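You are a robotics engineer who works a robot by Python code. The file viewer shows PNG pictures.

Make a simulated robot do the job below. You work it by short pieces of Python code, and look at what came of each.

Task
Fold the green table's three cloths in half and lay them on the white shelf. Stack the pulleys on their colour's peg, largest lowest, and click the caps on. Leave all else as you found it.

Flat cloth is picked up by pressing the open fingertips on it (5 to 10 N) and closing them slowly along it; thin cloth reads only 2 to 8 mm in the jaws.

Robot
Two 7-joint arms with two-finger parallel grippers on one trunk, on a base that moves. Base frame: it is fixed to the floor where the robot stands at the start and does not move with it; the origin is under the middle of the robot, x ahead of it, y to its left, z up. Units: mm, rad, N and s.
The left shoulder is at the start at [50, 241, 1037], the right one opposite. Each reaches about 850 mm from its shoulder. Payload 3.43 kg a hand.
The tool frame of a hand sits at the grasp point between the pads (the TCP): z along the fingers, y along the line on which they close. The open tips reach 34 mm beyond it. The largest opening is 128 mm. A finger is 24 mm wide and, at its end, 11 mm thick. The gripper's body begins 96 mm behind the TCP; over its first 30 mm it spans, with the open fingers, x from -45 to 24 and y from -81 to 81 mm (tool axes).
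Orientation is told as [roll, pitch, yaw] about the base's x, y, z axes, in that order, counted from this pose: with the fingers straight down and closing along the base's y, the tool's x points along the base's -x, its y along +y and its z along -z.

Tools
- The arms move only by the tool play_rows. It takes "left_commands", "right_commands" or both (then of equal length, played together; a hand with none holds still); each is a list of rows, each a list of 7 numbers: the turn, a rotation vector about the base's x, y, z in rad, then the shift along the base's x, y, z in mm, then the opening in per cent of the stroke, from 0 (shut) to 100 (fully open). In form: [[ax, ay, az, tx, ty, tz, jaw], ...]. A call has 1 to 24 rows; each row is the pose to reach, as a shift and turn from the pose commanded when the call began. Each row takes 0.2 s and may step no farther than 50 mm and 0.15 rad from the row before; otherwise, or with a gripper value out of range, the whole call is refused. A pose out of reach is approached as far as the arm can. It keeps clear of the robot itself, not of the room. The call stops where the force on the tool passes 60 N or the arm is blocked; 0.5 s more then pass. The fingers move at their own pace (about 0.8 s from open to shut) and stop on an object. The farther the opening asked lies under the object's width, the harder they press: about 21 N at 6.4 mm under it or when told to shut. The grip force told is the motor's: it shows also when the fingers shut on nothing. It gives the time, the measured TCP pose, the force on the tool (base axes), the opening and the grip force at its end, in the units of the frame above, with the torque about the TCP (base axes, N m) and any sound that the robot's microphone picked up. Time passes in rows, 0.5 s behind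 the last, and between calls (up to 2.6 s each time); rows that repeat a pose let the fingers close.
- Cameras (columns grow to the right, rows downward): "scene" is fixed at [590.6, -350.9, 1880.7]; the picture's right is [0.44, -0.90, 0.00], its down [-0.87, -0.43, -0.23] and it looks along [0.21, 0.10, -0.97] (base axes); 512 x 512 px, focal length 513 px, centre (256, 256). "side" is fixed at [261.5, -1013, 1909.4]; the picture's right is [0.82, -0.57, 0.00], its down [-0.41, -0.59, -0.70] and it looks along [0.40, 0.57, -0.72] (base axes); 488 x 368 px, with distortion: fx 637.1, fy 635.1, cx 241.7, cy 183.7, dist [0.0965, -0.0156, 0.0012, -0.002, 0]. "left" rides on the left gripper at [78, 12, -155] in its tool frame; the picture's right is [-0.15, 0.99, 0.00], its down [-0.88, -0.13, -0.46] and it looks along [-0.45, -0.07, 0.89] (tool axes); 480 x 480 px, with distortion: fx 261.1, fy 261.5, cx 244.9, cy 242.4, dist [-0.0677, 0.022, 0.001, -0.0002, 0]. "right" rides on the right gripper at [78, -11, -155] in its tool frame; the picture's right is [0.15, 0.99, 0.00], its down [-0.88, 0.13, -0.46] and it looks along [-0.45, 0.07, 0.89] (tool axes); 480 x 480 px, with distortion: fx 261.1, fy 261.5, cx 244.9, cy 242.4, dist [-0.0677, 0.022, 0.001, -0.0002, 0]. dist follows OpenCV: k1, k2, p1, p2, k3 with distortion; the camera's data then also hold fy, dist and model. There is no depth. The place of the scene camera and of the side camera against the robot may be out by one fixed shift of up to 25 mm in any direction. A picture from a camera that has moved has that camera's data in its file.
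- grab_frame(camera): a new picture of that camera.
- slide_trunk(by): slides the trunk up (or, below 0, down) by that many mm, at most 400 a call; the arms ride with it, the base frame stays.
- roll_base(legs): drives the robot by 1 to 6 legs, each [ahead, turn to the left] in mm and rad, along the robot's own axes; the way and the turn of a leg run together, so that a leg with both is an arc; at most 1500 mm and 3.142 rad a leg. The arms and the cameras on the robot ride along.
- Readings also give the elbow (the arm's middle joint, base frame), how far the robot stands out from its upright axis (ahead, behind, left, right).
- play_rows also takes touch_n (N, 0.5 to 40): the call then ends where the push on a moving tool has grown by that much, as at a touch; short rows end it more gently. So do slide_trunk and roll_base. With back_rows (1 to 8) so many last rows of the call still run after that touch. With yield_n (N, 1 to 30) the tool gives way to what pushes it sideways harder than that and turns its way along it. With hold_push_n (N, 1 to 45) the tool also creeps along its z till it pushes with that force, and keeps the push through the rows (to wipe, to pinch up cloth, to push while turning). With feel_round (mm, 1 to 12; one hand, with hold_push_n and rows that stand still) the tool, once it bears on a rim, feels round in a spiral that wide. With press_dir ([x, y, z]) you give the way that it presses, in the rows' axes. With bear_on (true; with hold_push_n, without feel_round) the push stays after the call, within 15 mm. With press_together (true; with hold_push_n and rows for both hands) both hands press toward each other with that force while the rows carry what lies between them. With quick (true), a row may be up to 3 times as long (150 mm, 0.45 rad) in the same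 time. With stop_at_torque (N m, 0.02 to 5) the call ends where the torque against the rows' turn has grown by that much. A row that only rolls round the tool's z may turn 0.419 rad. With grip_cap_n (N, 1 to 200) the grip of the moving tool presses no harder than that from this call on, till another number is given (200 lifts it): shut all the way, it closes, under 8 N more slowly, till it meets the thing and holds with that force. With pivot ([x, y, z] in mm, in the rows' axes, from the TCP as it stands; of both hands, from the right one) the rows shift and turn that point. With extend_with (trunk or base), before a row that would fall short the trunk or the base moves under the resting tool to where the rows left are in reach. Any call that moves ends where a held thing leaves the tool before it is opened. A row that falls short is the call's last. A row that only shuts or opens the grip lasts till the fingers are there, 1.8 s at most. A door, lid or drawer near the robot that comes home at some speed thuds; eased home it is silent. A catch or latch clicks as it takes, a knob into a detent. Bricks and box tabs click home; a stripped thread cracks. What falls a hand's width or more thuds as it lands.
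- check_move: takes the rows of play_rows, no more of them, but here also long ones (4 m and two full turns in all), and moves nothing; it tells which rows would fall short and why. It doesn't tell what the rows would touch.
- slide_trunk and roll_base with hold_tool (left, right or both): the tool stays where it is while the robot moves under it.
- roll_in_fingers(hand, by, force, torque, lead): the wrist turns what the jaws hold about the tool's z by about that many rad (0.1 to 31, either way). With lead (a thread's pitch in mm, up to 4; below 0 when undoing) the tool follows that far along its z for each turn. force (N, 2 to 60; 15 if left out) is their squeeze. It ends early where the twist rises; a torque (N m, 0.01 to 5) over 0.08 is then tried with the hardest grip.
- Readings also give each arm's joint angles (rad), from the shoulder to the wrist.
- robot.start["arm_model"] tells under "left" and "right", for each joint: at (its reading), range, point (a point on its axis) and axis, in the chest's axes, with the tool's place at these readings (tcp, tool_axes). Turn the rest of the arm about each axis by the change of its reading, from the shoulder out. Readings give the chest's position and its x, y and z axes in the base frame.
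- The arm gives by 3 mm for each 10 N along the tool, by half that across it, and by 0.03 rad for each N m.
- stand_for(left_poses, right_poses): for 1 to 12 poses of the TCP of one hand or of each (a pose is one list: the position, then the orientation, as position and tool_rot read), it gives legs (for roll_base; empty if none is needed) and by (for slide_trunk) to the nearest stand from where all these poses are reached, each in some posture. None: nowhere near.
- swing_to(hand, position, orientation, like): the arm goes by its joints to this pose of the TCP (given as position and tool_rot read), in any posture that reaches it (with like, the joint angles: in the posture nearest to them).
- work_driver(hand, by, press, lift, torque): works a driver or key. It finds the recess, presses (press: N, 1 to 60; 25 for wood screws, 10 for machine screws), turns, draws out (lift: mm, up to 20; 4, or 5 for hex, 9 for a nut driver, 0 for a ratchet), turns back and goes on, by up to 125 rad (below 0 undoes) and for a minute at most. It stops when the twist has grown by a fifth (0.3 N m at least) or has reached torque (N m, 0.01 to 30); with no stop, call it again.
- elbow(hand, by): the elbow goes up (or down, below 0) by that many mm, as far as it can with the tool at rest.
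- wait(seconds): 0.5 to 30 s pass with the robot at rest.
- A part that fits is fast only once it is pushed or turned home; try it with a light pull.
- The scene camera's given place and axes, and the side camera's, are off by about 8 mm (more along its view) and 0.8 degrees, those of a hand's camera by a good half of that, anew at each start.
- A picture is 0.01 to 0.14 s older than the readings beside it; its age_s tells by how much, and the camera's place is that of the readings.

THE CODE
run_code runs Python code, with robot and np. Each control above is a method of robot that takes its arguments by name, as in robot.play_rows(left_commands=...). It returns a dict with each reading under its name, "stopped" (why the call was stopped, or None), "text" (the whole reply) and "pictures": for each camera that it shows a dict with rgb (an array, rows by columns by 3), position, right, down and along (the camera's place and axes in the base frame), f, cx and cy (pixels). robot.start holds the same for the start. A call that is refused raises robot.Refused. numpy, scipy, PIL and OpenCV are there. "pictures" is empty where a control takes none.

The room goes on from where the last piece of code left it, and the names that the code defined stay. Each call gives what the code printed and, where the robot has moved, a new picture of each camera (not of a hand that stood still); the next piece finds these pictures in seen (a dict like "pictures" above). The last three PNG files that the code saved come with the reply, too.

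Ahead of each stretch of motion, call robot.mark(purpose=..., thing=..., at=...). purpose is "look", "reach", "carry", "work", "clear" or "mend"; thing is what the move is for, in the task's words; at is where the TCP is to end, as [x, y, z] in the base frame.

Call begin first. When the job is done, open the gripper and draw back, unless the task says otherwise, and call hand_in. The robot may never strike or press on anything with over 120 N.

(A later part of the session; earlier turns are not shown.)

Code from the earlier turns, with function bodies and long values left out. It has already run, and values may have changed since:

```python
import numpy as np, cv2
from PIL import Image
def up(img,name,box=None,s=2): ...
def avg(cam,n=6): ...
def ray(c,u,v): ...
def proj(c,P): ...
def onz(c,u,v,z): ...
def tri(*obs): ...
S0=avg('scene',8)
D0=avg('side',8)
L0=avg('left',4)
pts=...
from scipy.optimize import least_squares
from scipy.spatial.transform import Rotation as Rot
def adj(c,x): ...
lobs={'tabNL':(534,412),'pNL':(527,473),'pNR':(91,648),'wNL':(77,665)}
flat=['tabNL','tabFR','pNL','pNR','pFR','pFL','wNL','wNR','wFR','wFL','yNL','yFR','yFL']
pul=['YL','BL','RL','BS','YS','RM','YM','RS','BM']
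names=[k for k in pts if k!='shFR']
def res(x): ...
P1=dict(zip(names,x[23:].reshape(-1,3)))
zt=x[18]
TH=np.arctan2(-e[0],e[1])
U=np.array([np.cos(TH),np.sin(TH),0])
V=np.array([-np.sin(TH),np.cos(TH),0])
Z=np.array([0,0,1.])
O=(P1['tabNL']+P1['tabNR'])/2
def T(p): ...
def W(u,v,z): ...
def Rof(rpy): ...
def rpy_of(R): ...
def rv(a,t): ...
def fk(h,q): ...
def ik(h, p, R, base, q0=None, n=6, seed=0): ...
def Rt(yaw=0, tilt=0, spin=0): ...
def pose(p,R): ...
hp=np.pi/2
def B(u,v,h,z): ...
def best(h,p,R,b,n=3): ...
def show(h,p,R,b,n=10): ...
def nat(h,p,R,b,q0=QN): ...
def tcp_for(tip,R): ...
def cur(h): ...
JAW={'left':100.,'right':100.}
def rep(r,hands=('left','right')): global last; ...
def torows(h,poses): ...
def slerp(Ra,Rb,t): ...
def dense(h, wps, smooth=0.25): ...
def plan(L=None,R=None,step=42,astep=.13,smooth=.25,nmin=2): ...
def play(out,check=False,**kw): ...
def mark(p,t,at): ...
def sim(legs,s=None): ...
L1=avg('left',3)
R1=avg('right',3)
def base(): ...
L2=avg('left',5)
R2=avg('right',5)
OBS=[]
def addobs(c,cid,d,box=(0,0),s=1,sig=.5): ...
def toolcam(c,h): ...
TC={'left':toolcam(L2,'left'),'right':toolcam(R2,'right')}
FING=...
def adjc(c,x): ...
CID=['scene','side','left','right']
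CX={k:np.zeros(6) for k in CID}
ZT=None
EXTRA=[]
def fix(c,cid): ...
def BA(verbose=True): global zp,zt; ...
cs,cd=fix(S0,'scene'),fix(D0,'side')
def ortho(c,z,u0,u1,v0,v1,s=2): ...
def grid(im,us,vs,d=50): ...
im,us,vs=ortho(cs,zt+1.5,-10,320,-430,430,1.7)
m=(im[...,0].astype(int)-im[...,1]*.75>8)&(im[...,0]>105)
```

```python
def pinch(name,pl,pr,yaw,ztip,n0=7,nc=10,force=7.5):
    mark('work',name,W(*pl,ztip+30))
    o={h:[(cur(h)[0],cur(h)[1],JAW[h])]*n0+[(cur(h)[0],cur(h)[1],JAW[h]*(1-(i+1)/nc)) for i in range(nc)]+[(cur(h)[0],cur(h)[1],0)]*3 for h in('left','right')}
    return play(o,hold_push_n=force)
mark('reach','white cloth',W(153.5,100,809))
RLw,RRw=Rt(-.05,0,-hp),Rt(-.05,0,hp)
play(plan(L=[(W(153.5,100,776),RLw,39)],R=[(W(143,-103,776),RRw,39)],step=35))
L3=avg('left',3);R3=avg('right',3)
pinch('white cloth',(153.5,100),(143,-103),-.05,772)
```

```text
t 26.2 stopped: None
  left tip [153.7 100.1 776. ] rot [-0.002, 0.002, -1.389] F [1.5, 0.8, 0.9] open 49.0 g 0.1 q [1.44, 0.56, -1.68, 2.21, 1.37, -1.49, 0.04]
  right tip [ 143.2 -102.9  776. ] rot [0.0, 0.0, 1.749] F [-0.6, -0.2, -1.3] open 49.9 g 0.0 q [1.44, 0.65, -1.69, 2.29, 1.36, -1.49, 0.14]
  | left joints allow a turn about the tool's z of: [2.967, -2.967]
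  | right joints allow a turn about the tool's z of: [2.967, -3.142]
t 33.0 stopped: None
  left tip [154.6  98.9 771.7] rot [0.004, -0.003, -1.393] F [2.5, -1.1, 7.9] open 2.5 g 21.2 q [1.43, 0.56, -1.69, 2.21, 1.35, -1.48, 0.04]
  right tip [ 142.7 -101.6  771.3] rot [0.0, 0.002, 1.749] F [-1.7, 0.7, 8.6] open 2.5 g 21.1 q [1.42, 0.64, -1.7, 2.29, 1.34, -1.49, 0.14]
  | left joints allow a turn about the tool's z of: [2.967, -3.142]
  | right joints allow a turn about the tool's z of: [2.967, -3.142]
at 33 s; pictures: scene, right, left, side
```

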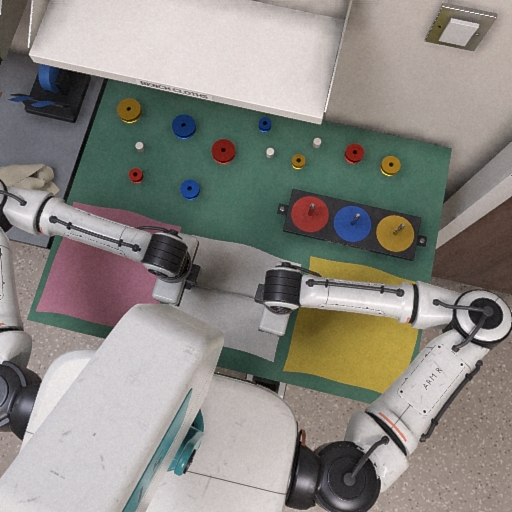

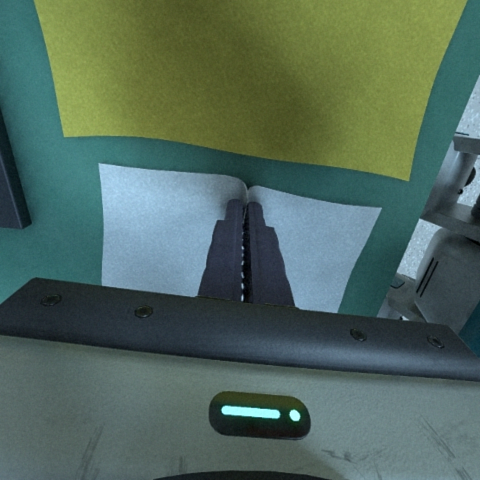

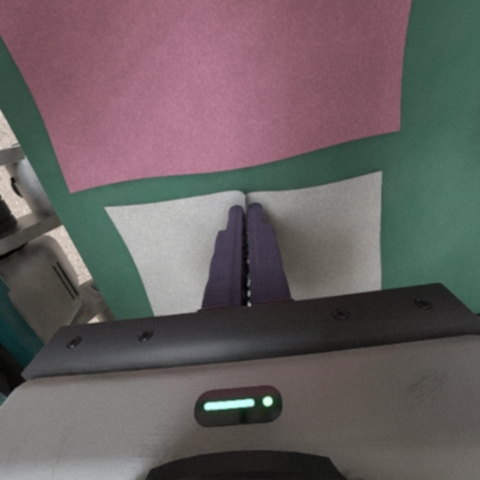

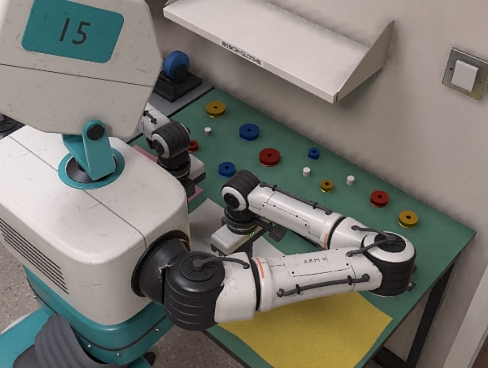

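```python
L4=avg('left',2);R4=avg('right',2)
cl_,cr_=fix(L4,'left'),fix(R4,'right')
print('left corners',T(onz(cl_,104.5,206.5,771)),T(onz(cl_,382,171,771)))
print('right corners',T(onz(cr_,382,207.5,771)),T(onz(cr_,98.5,163,771)))
def pair(c,half,yaw,tilt,jaw):
    d=rv(Z,yaw)@V*half
    return (W(*c)+d,Rt(yaw,tilt,-hp),jaw),(W(*c)-d,Rt(yaw,tilt,hp),jaw)
def both(wps,**kw):
    a=[pair(*w) for w in wps];return plan(L=[x[0] for x in a],R=[x[1] for x in a],**kw)
HW=101.
mark('work','white cloth',W(170,100,990))
o=both([((149,-1.4,850),HW,-.05,0,0),((165,10,950),HW,-.03,.15,0)],step=30)
print(play(o,check=True));play(o)
```

```text
left corners [ 43.4 130.7 771. ] [262.8 116.4 771. ]
right corners [  33.8 -119.1  771. ] [ 251.2 -130.5  771. ]
every row is in reach
t 34.9 stopped: None
  left tip [166.5 112.  947.9] rot [0.143, 0.003, -1.374] F [0.5, -3.6, -0.8] open 2.5 g 21.1 q [1.78, 0.59, -1.37, 2.27, 1.77, -1.71, 0.09]
  right tip [161.7 -92.2 946.7] rot [-0.147, -0.005, 1.764] F [-1.4, 2.2, -0.6] open 2.5 g 20.6 q [1.79, 0.6, -1.37, 2.3, 1.78, -1.71, 0.19]
  | left joints allow a turn about the tool's z of: [3.142, -2.967]
  | right joints allow a turn about the tool's z of: [2.793, -3.142]
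at 35 s; pictures: scene, right, left, side
```

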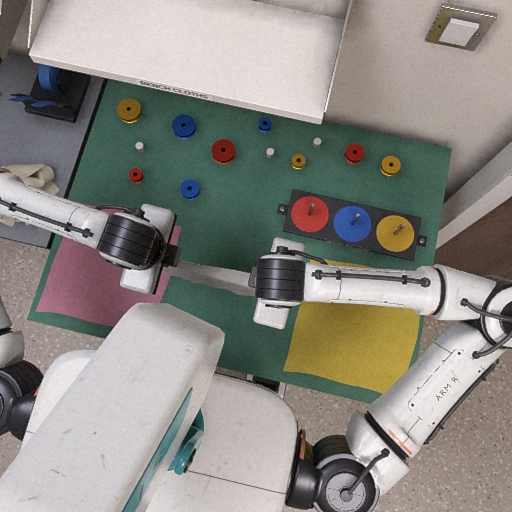

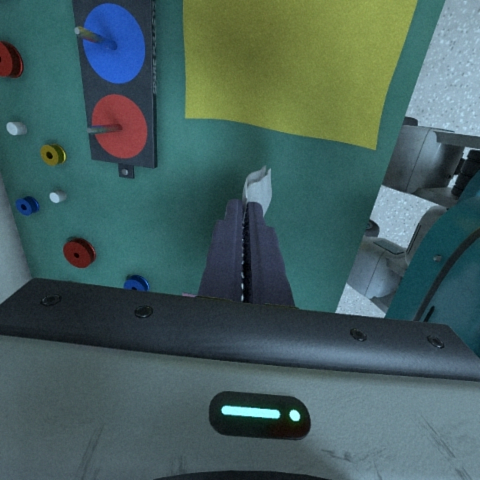

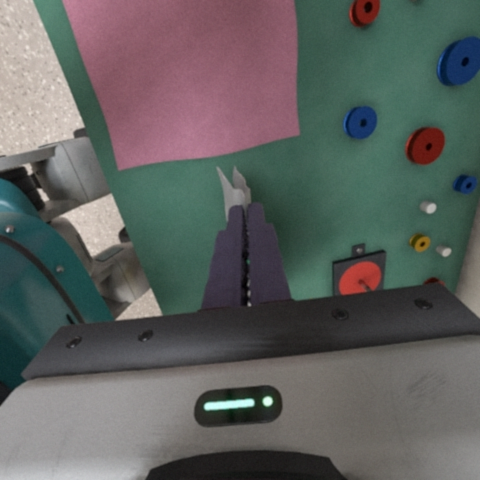

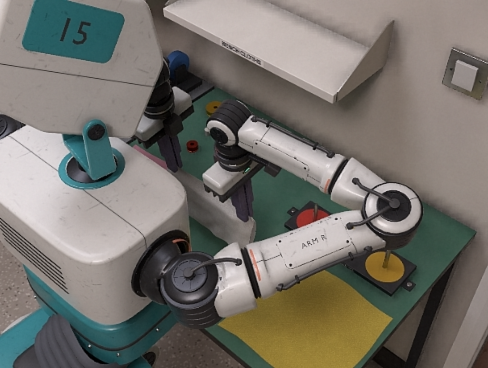

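```python
R5=avg('right',4);L5=avg('left',4)
HW=100.5
mark('carry','white cloth',W(500,250,1255))
o=both([((290,85,1075),HW,-.01,.5,0),((365,140,1235),HW,0,.8,0),((430,150,1248),HW,0,.95,0),((530,150,1240),HW,0,1.1,0)],step=38)
print(len(o['left']));t=play(o,check=True);print(t)
if t.startswith('every row'): play(o)
```

```text
15
every row is in reach
t 40.5 stopped: None
  left tip [ 530.4  250.7 1239.9] rot [1.103, 0.003, -1.34] F [1.4, -0.5, 1.9] open 2.5 g 20.7 q [1.96, 0.72, -1.32, 1.52, 1.06, -1.31, -0.78]
  right tip [ 531.    49.3 1239.8] rot [-1.101, 0.007, 1.798] F [0.2, 1.2, -0.4] open 2.5 g 21.3 q [2.12, -0.02, -1.55, 1.06, 1.06, -1.34, -0.44]
  | left joints allow a turn about the tool's z of: [2.269, -4.887]
  | right joints allow a turn about the tool's z of: [3.84, -2.618]
at 41 s; pictures: scene, right, left, side
```

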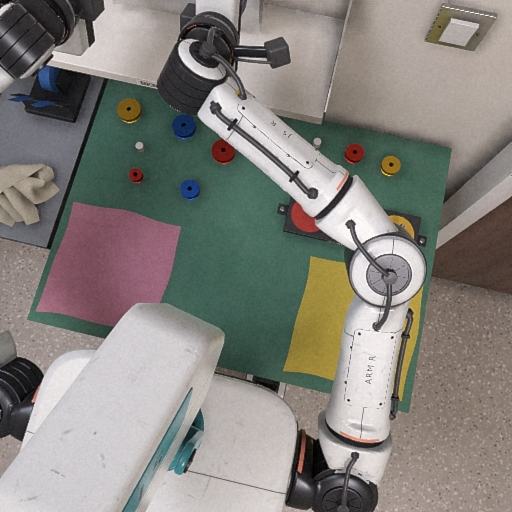

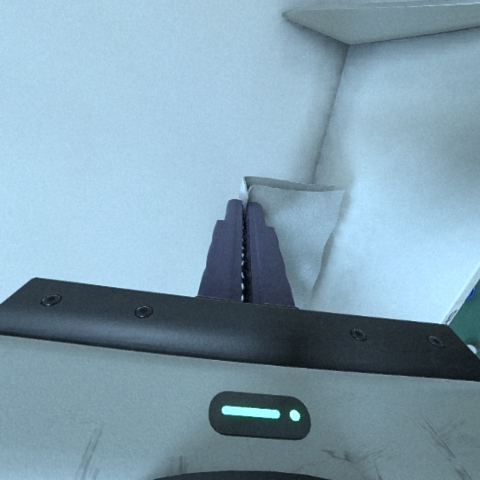

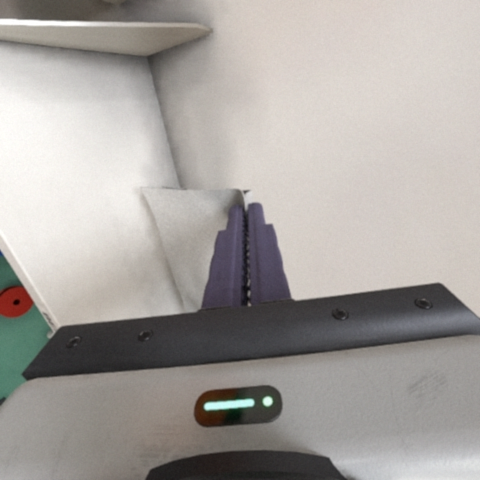

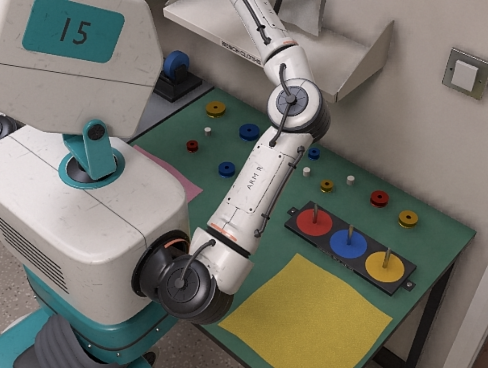

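```python
R6=avg('right',4);L6=avg('left',4);D6=avg('side',4);S6=avg('scene',3)
cl_,cr_,cd6=fix(L6,'left'),fix(R6,'right'),fix(D6,'side')
print('FR corner',tri((cr_,349,44.5),(cs,862/2.5-.5,50/2.5-.5)),T(tri((cr_,349,44.5),(cs,862/2.5-.5,50/2.5-.5))[0]))
for z in(1098,1103,1108):
    print(z,'R back',T(onz(cr_,349,44.5,z)),T(onz(cr_,315,177,z)),'L back',T(onz(cl_,148,57,z)),T(onz(cl_,178,187,z)),'front',T(onz(cl_,2,235,z)),T(onz(cl_,56,330,z)),T(onz(cr_,447,323,z)))
up(R6['rgb'],'a.png',box=(200,0,480,340),s=3.5);up(L6['rgb'],'b.png',box=(0,0,290,350),s=3.5);up(D6['rgb'],'c.png',box=(160,0,410,130),s=5)
```

```text
FR corner (array([1197.2, -234.7, 1108.2]), [1.6, 1.6]) [ 606.3 -101.  1108.2]
1098 R back [ 615.3 -105.1 1098. ] [ 613.1   37.9 1098. ] L back [ 618.   399.9 1098. ] [ 613.3  253.  1098. ] front [ 421.8  277.4 1098. ] [ 418.8  186.6 1098. ] [ 416.5  102.2 1098. ]
1103 R back [ 610.  -103.3 1103. ] [ 607.9   36.7 1103. ] L back [ 612.6  398.4 1103. ] [ 608.   254.6 1103. ] front [ 420.5  278.4 1103. ] [ 417.5  189.5 1103. ] [ 415.4   99.5 1103. ]
1108 R back [ 604.7 -101.6 1108. ] [ 602.6   35.4 1108. ] L back [ 607.2  396.9 1108. ] [ 602.6  256.1 1108. ] front [ 419.2  279.5 1108. ] [ 416.3  192.5 1108. ] [ 414.2   96.9 1108. ]
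at 42 s; pictures: a.png, b.png, c.png
```

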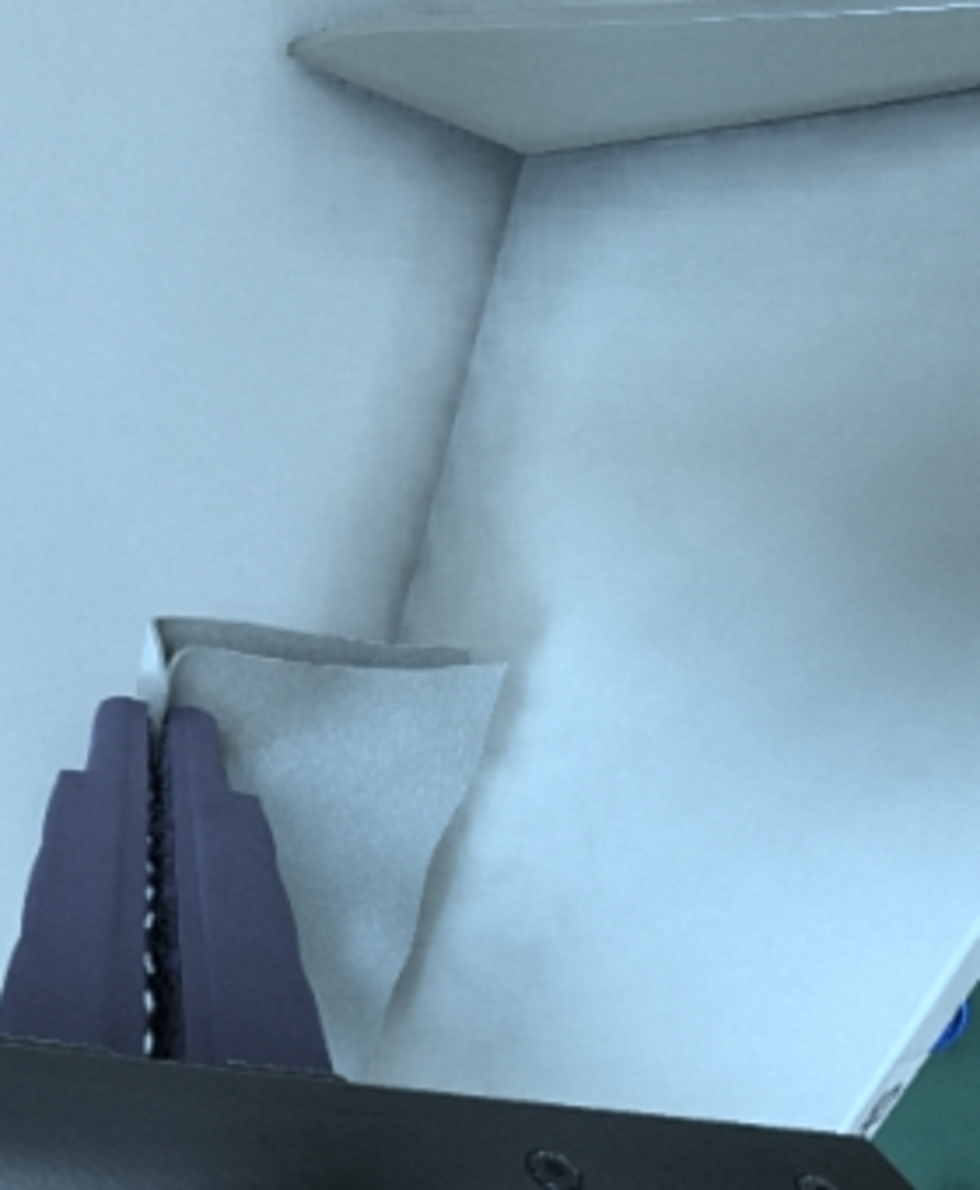

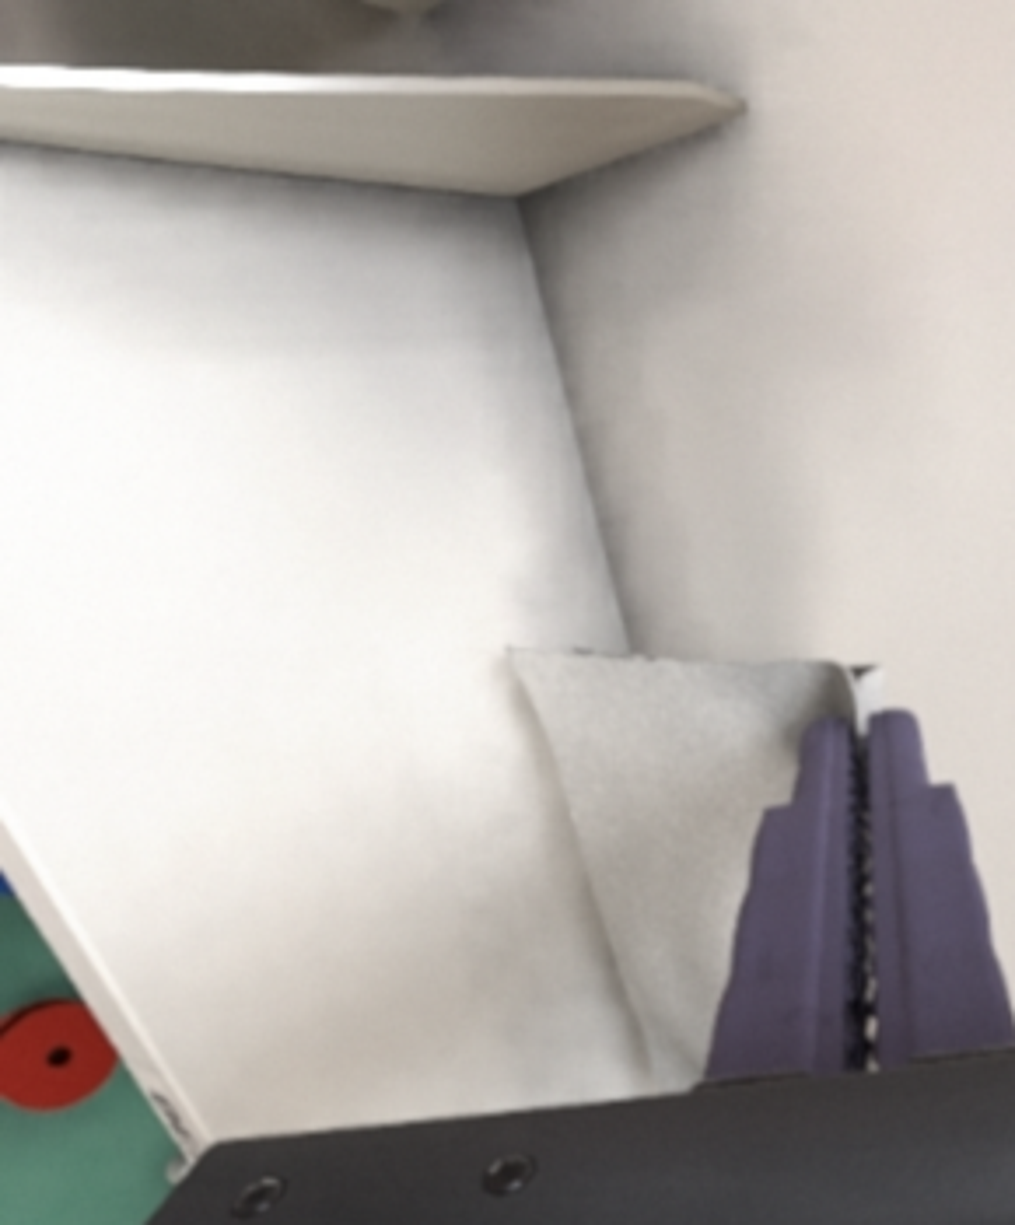

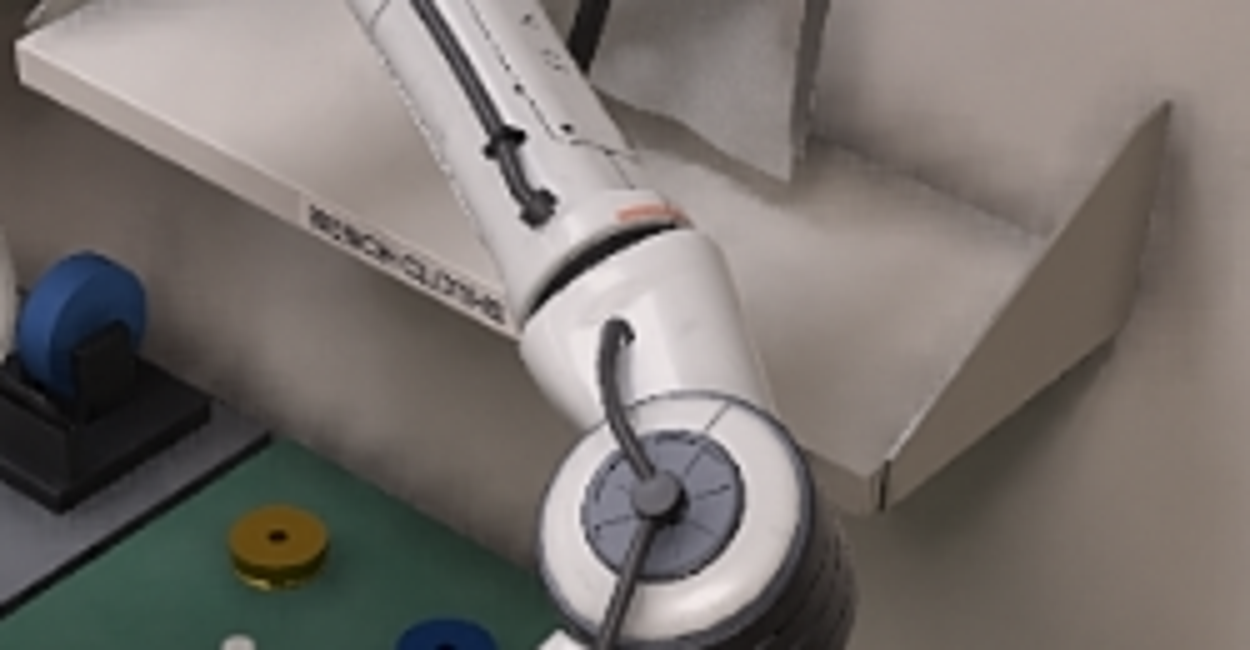

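```python
for a,b in(((200+508/3.5-.5,662/3.5-.5),(160+790/5-.5,184/5-.5)),((200+470/3.5-.5,652/3.5-.5),(160+807/5-.5,137/5-.5))):
    p,e=tri((cr_,*a),(cd6,*b));print(T(p),e)
o_,d_=ray(cl_,507/3.5-.5,647/3.5-.5)
for z in(1125,1130,1135): print(T(o_+d_*(z-o_[2])/d_[2]))
print(nat('right',tcp_for(W(578,49.5,1222),Rt(0,1.1,hp)),Rt(0,1.1,hp),base()))
```

```text
[ 530.1   26.5 1137.4] [0.7, 0.7]
[ 524.9   20.2 1163.2] [4.3, 4.3]
[ 538.6  278.5 1125. ]
[ 534.4  279.6 1130. ]
[ 530.1  280.8 1135. ]
(0, [2.07, -0.11, -1.61, 0.82, 1.09, -1.2, -0.54], [162.0, -179.0, 1257.0], [337.0, 50.0, 1344.0])
at 42 s; pictures: none, as the robot has not moved
```

```python
mark('carry','white cloth',W(440,250,1137))
o=both([((568,150,1228),HW,0,1.1,0),((582,150,1213),HW,0,1.1,0),((572,150,1203),HW,0,1.1,0),((545,150,1186),HW,0,1.1,0),((505,150,1153),HW,0,1.1,0),((470,150,1122),HW,0,1.1,0)],step=18)
print(len(o['left']));t=play(o,check=True);print(t)
if t.startswith('every row'): play(o)
R7=avg('right',3);L7=avg('left',3);D7=avg('side',3)
up(R7['rgb'],'a.png',box=(100,0,480,340),s=3);up(L7['rgb'],'b.png',box=(0,0,380,340),s=3);up(D7['rgb'],'c.png',box=(160,0,410,130),s=5)
```

```text
13
every row is in reach
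t 45.4 stopped: None
  left tip [ 470.1  249.8 1121.7] rot [1.101, 0.004, -1.34] F [0.6, -1.7, 3.9] open 2.5 g 21.1 q [1.78, 0.96, -1.38, 2.0, 0.88, -1.3, -0.48]
  right tip [ 469.5   49.6 1121.5] rot [-1.103, -0.003, 1.798] F [1.4, 1.0, -1.2] open 2.5 g 21.1 q [2.0, 0.12, -1.64, 1.59, 0.9, -1.46, -0.03]
  | left joints allow a turn about the tool's z of: [2.618, -4.712]
  | right joints allow a turn about the tool's z of: [3.84, -3.142]
at 45 s; pictures: scene, right, left, side, a.png, b.png, c.png
```

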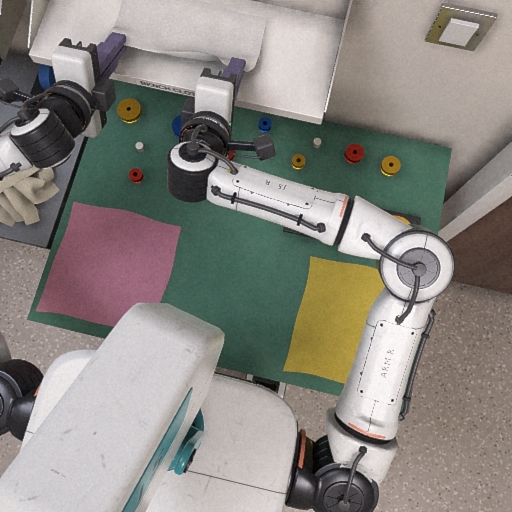

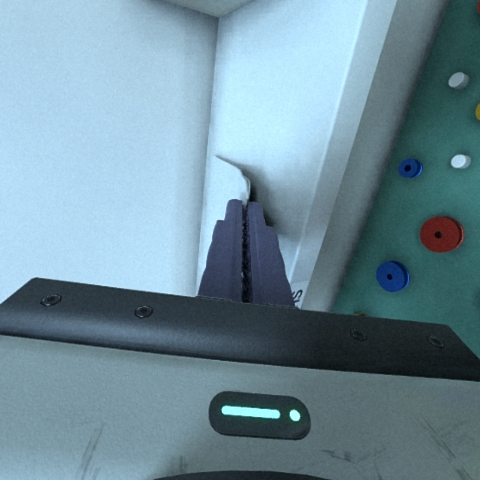

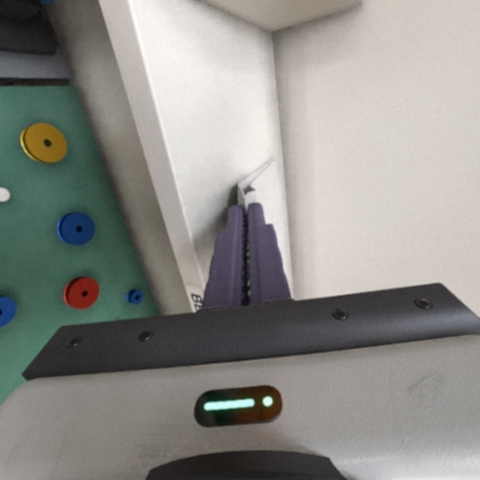

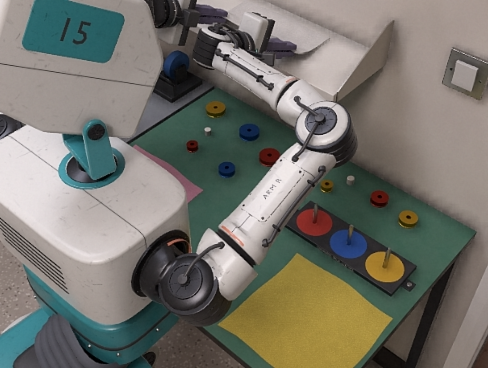

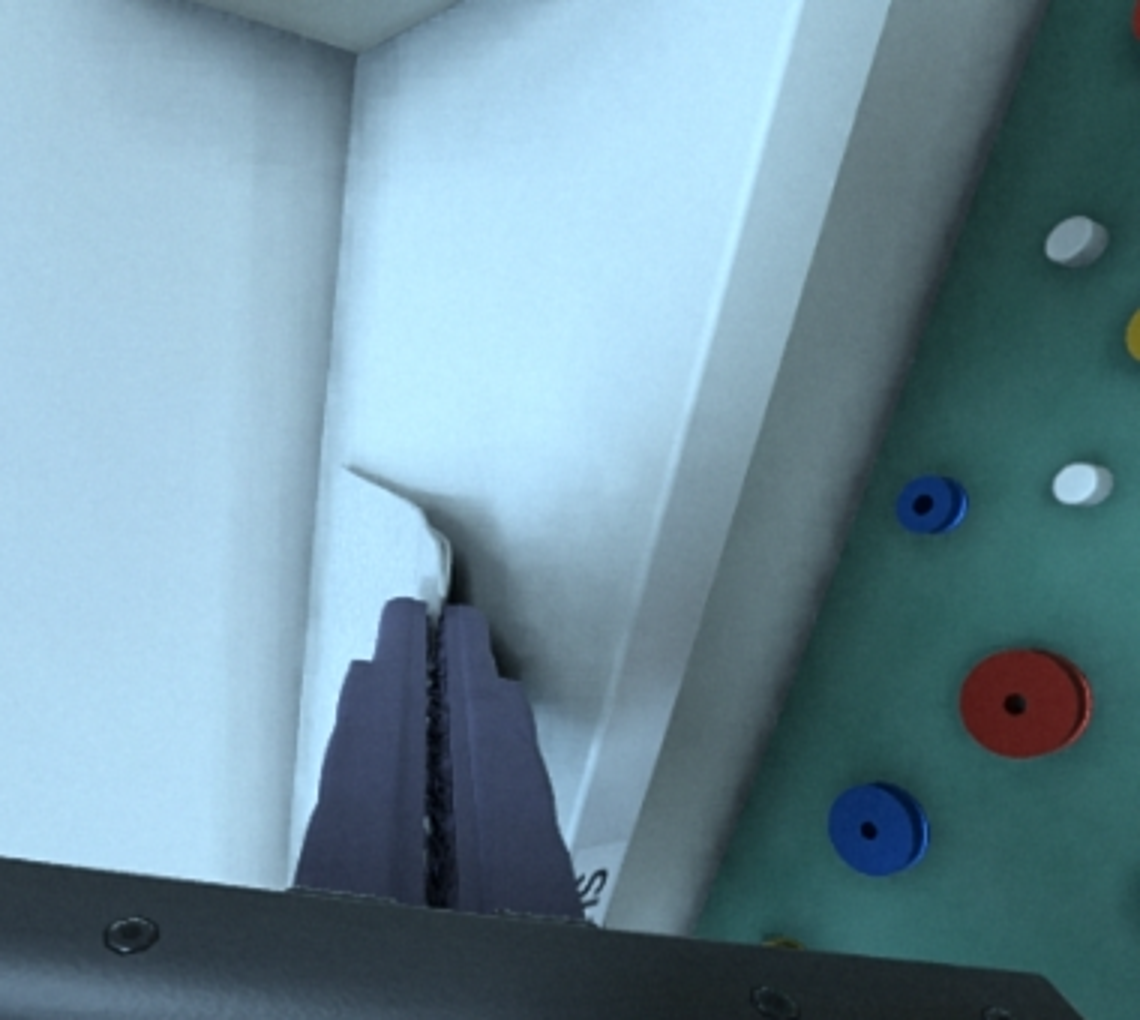

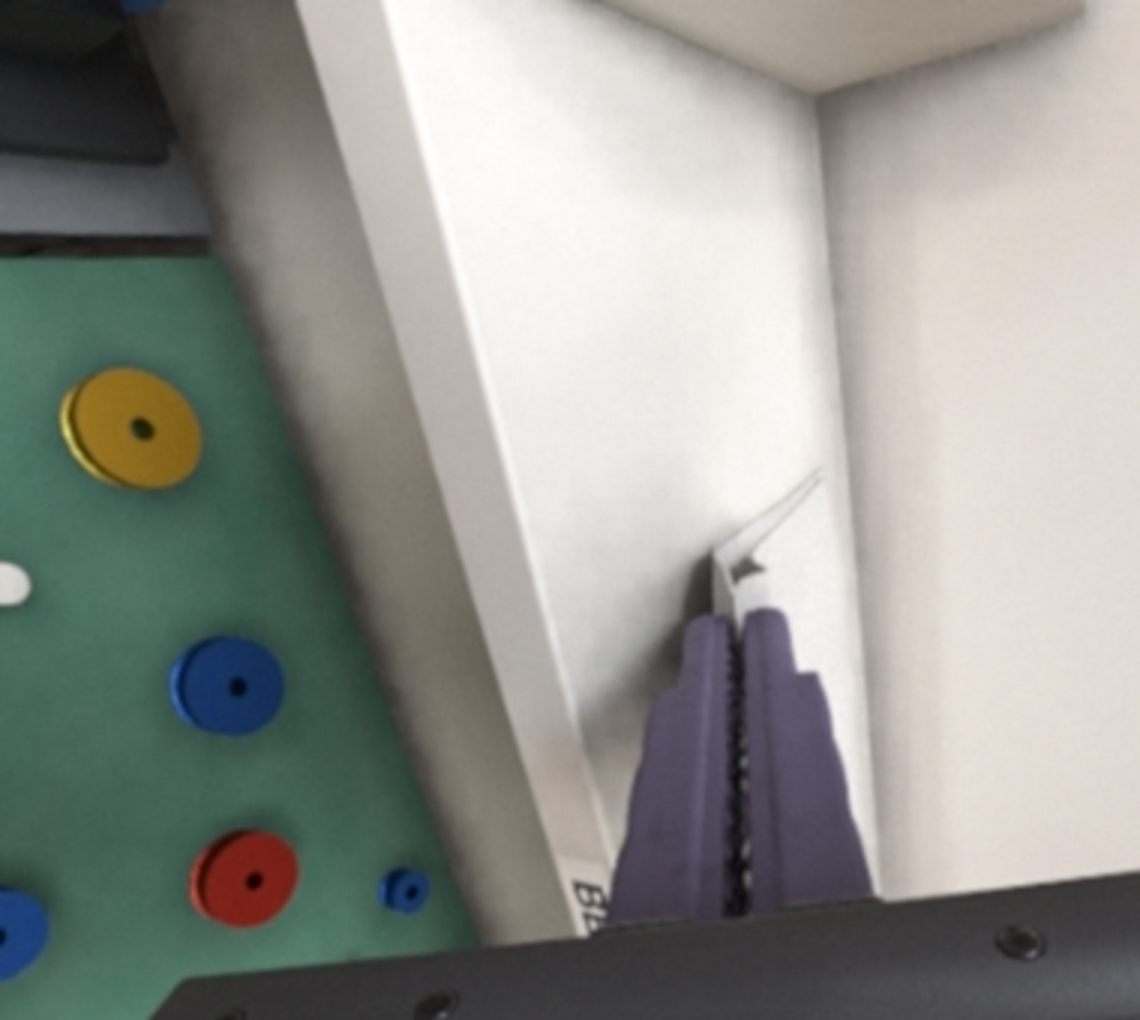

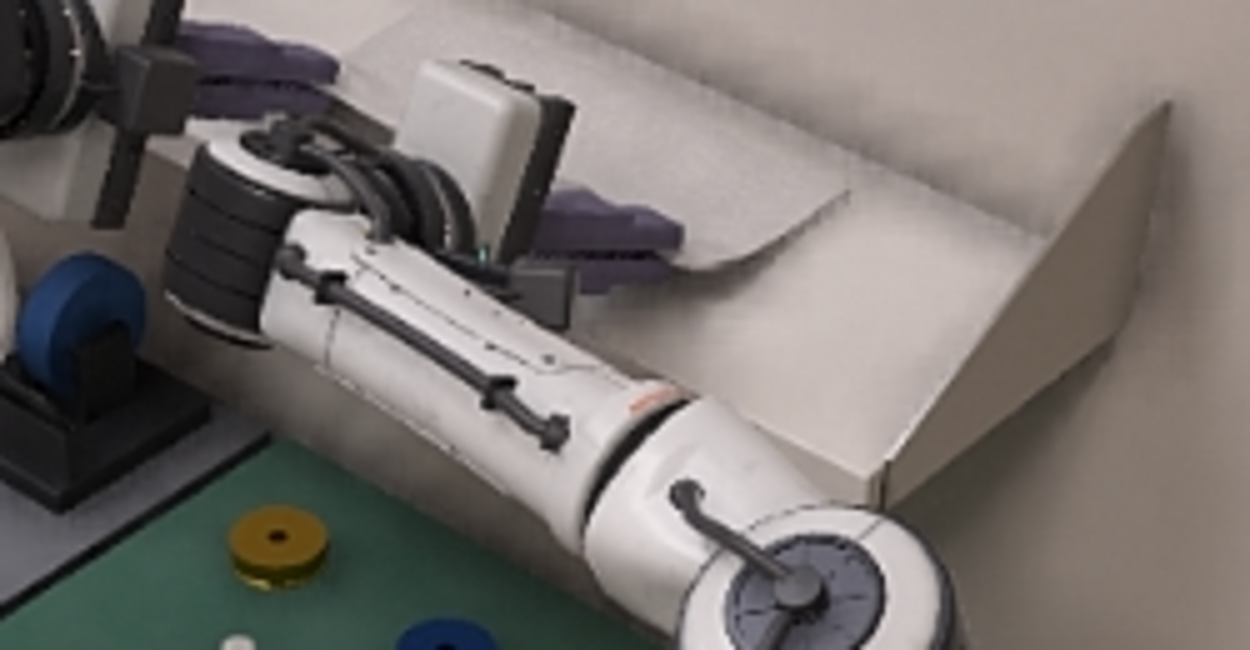

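```python
def release_cloth(name,c,tilt=1.1,back=85):
    mark('clear',name,W(c[0]-back-30,c[1]+HW,c[2]+25))
    o={'left':[],'right':[]}
    seq=[(0,2,12),(0,4,12),(0,5,12),(0,5,12),(-6,5,12),(-16,6,12),(-30,7,12),(-48,9,14),(-68,11,20),(-back,12,26)]
    for du,dz,j in seq:
        for h,(tp,R,jj) in zip(('left','right'),pair((c[0]+du,c[1],c[2]+dz),HW,0,tilt,j)): o[h].append((tcp_for(tp,R),R,jj))
    return play(o)
release_cloth('white cloth',(470,150,1122))
S8=avg('scene',4);D8=avg('side',4);R8=avg('right',3);L8=avg('left',3)
im,us,vs=ortho(fix(S8,'scene'),1108,380,640,-130,430,2.4);Image.fromarray(grid(im,us,vs)).save('a.png');up(D8['rgb'],'c.png',box=(160,0,410,130),s=5)
```

```text
t 47.9 stopped: None
  left tip [ 384.6  251.3 1134.2] rot [1.105, -0.009, -1.351] F [2.2, -0.6, 1.6] open 33.5 g 0.1 q [1.84, 1.1, -1.29, 2.28, 0.99, -1.44, -0.41]
  right tip [ 384.7   49.5 1134.4] rot [-1.1, -0.002, 1.803] F [1.6, 0.9, -0.1] open 33.7 g 0.0 q [2.1, 0.13, -1.57, 1.84, 1.0, -1.64, 0.12]
  | left joints allow a turn about the tool's z of: [2.618, -3.84]
  | right joints allow a turn about the tool's z of: [3.316, -3.316]
at 48 s; pictures: scene, right, left, side, a.png, c.png
```

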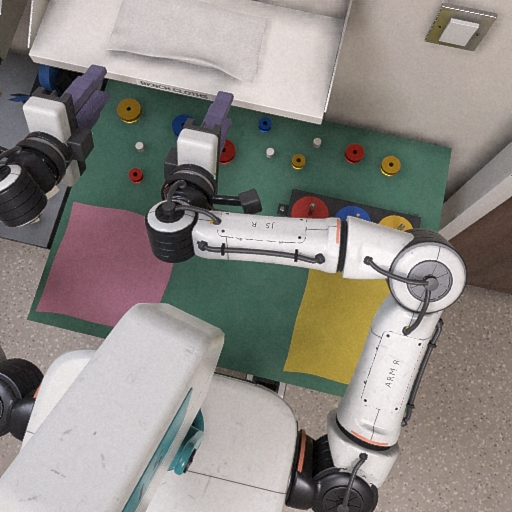

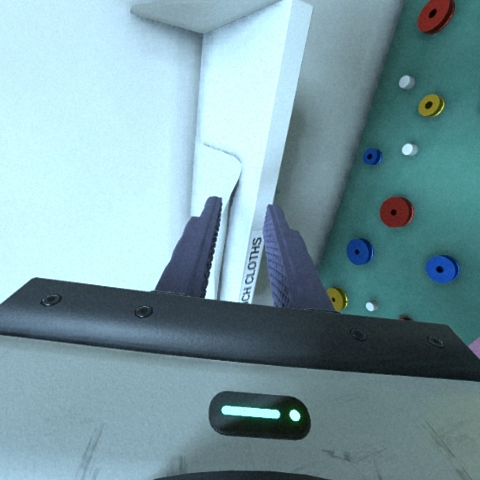

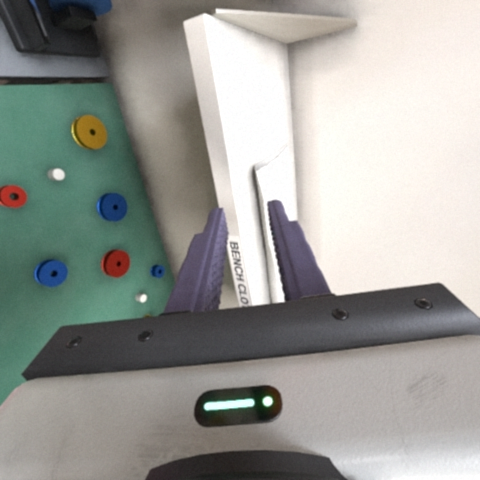

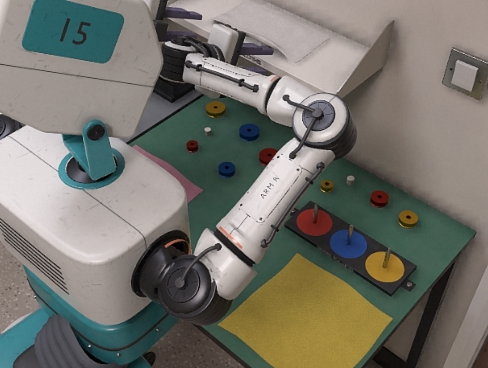

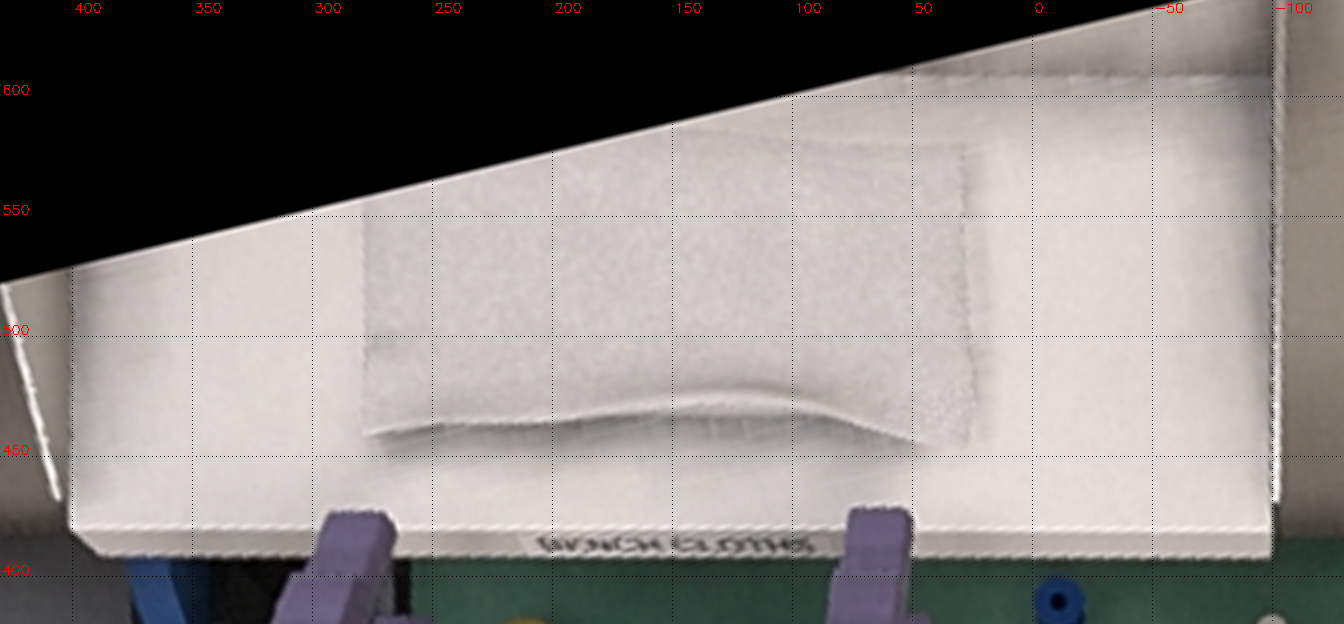

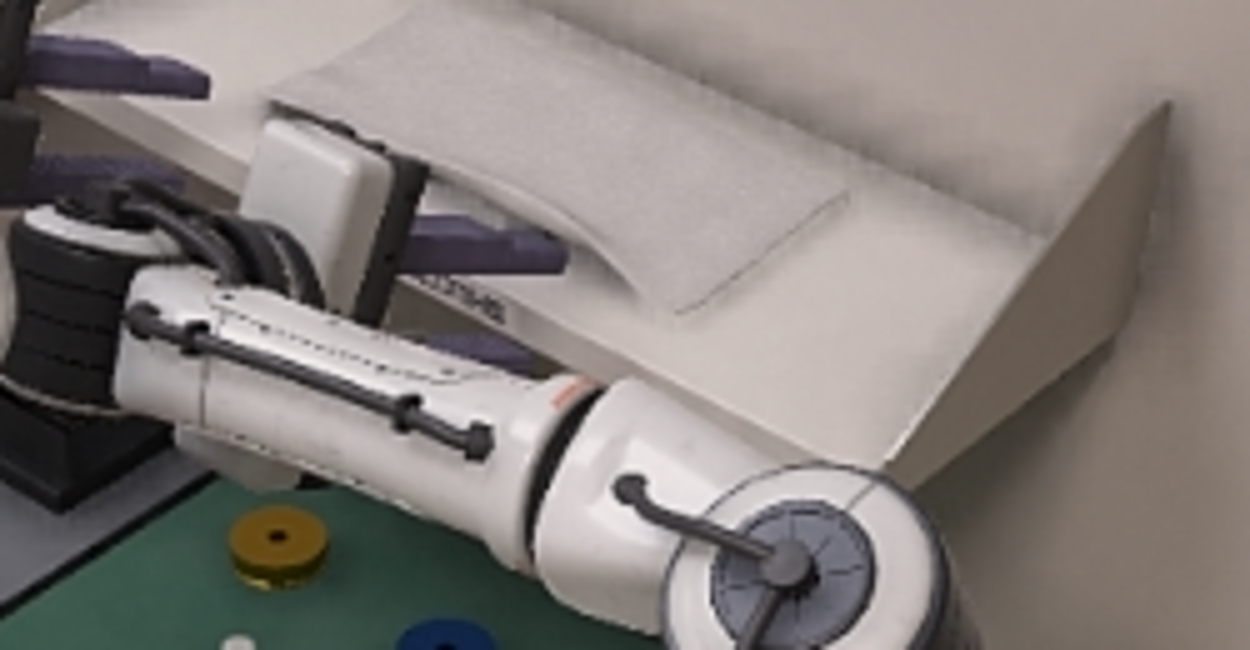

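```python
mark('reach','yellow cloth',W(149.4,-172,810))
o=both([((310,40,1040),101,0,.65,39),((185,-210,880),102,-.01,.15,39),((148,-272,815),102,-.02,0,39),((147.5,-274,776),102,-.02,0,39)],step=44)
print(len(o['left']));t=play(o,check=True);print(t)
if t.startswith('every row'): play(o)
```

```text
15
left hand would fall short: row 14, 15 (row 14: the arm would meet the robot's body; short by 29.0 mm and 0.017 rad; no clear posture reaches the last pose from here; it does with the tool turned by [-0.14, -0.227, 0.0] rad about the base axes; with extend_with the robot looks for a place from which the rows are in reach)
at 48 s; pictures: scene, side
```

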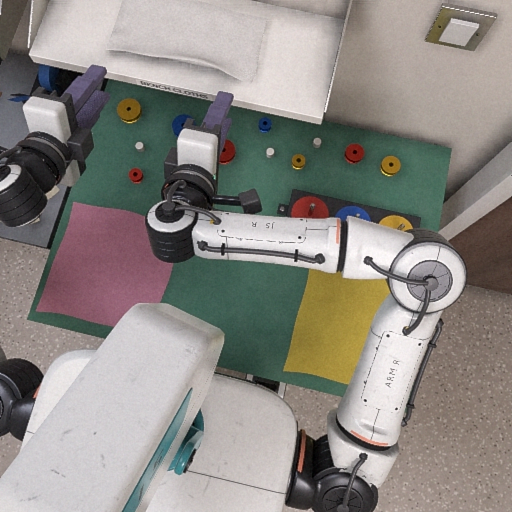

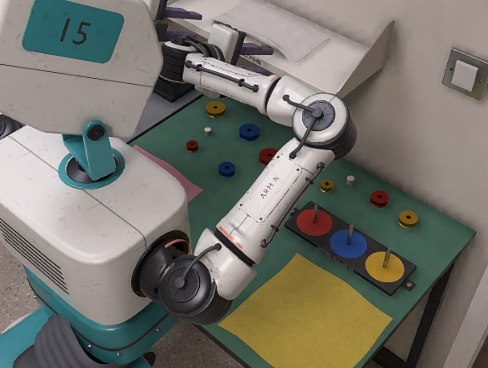

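```python
mark('reach','pink cloth',W(151,372,810))
rep(robot.roll_base(legs=[[0,.13]]))
print(base()[2]-TH)
o=both([((290,240,1020),101,0,.6,39),((175,268,870),102,-.01,.12,39),((150,270,815),102,-.01,0,39),((150,270,776),102,-.01,0,39)],step=44)
print(len(o['left']));t=play(o,check=True);print(t)
if t.startswith('every row'): play(o)
```

```text
t 49.0 stopped: None
  left tip [ 347.3  321.  1134.1] rot [1.103, -0.007, -1.216] F [1.7, 1.0, 2.8] open 33.5 g 0.1 q [1.84, 1.1, -1.29, 2.28, 1.0, -1.44, -0.41]
  right tip [ 374.8  120.9 1134.1] rot [-1.098, -0.003, 1.936] F [1.1, 0.7, -1.5] open 33.7 g 0.1 q [2.1, 0.13, -1.57, 1.83, 1.0, -1.64, 0.11]
0.13660183032773904
12
every row is in reach
t 51.9 stopped: None
  left tip [150.7 372.1 776. ] rot [-0.002, -0.002, -1.354] F [1.3, 0.1, 2.7] open 50.6 g 0.2 q [1.41, 1.29, -1.63, 2.16, 1.42, -1.42, -0.84]
  right tip [148.5 168.6 775.6] rot [0.0, 0.002, 1.789] F [-2.2, -0.5, 0.9] open 50.6 g 0.1 q [1.44, -0.13, -1.66, 1.59, 1.44, -1.5, 0.31]
  | left joints allow a turn about the tool's z of: [2.094, -3.84]
  | right joints allow a turn about the tool's z of: [2.793, -3.316]
at 52 s; pictures: scene, right, left, side
```

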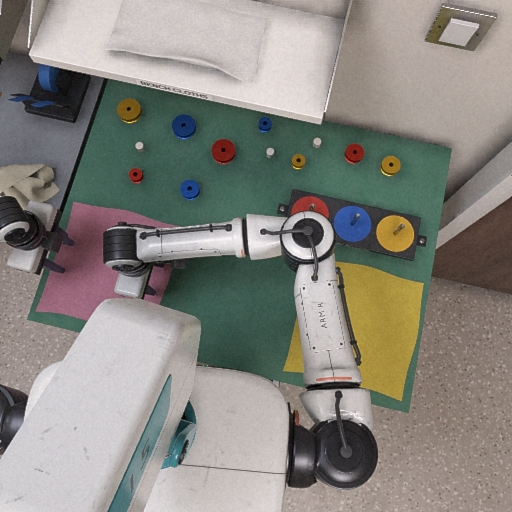

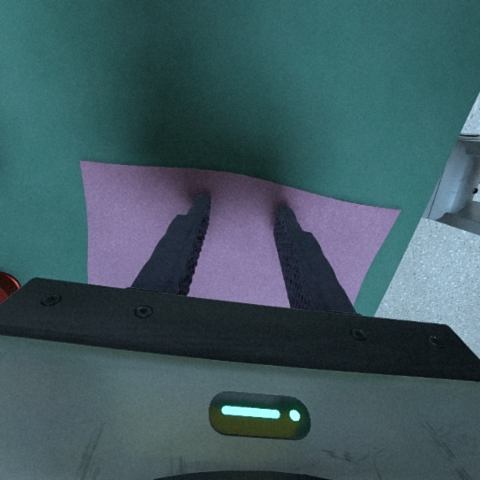

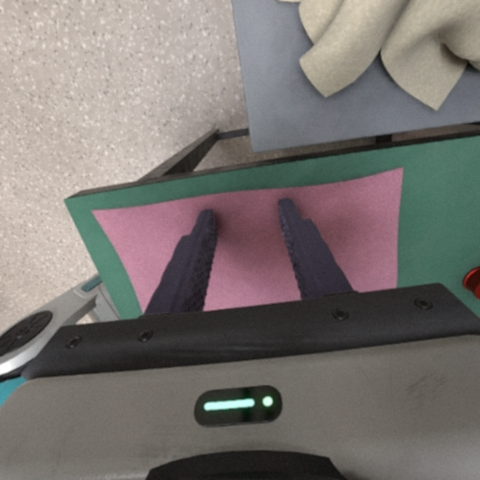

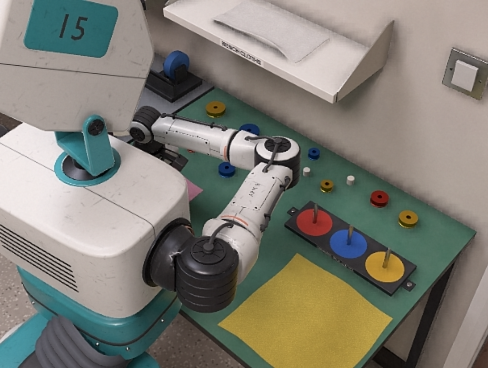

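```python
L9=avg('left',3);R9=avg('right',3)
cl_,cr_=fix(L9,'left'),fix(R9,'right')
a,b,c,d=T(onz(cl_,91.5,210.5,771)),T(onz(cl_,403,167,771)),T(onz(cr_,400.5,209.5,771)),T(onz(cr_,79.5,160,771));print(a,b,c,d)
if abs((a[0]+b[0])/2-149.5)<4 and abs((c[0]+d[0])/2-148)<4:
    pinch('pink cloth',(151,372),(149,168),-.01,772,n0=5)
```

```text
[ 22.8 396.9 771. ] [276.2 393.6 771. ] [ 22.  147.1 771. ] [274.8 144.6 771. ]
t 58.2 stopped: None
  left tip [151.6 371.9 771.6] rot [0.005, -0.002, -1.354] F [2.0, -1.1, 8.2] open 2.5 g 21.4 q [1.4, 1.29, -1.63, 2.16, 1.4, -1.4, -0.84]
  right tip [148.3 168.8 771.4] rot [0.004, -0.002, 1.791] F [-1.6, -0.8, 6.3] open 2.5 g 20.7 q [1.43, -0.12, -1.67, 1.59, 1.44, -1.49, 0.3]
  | left joints allow a turn about the tool's z of: [2.094, -3.84]
  | right joints allow a turn about the tool's z of: [2.967, -3.316]
at 58 s; pictures: scene, right, left, side
```

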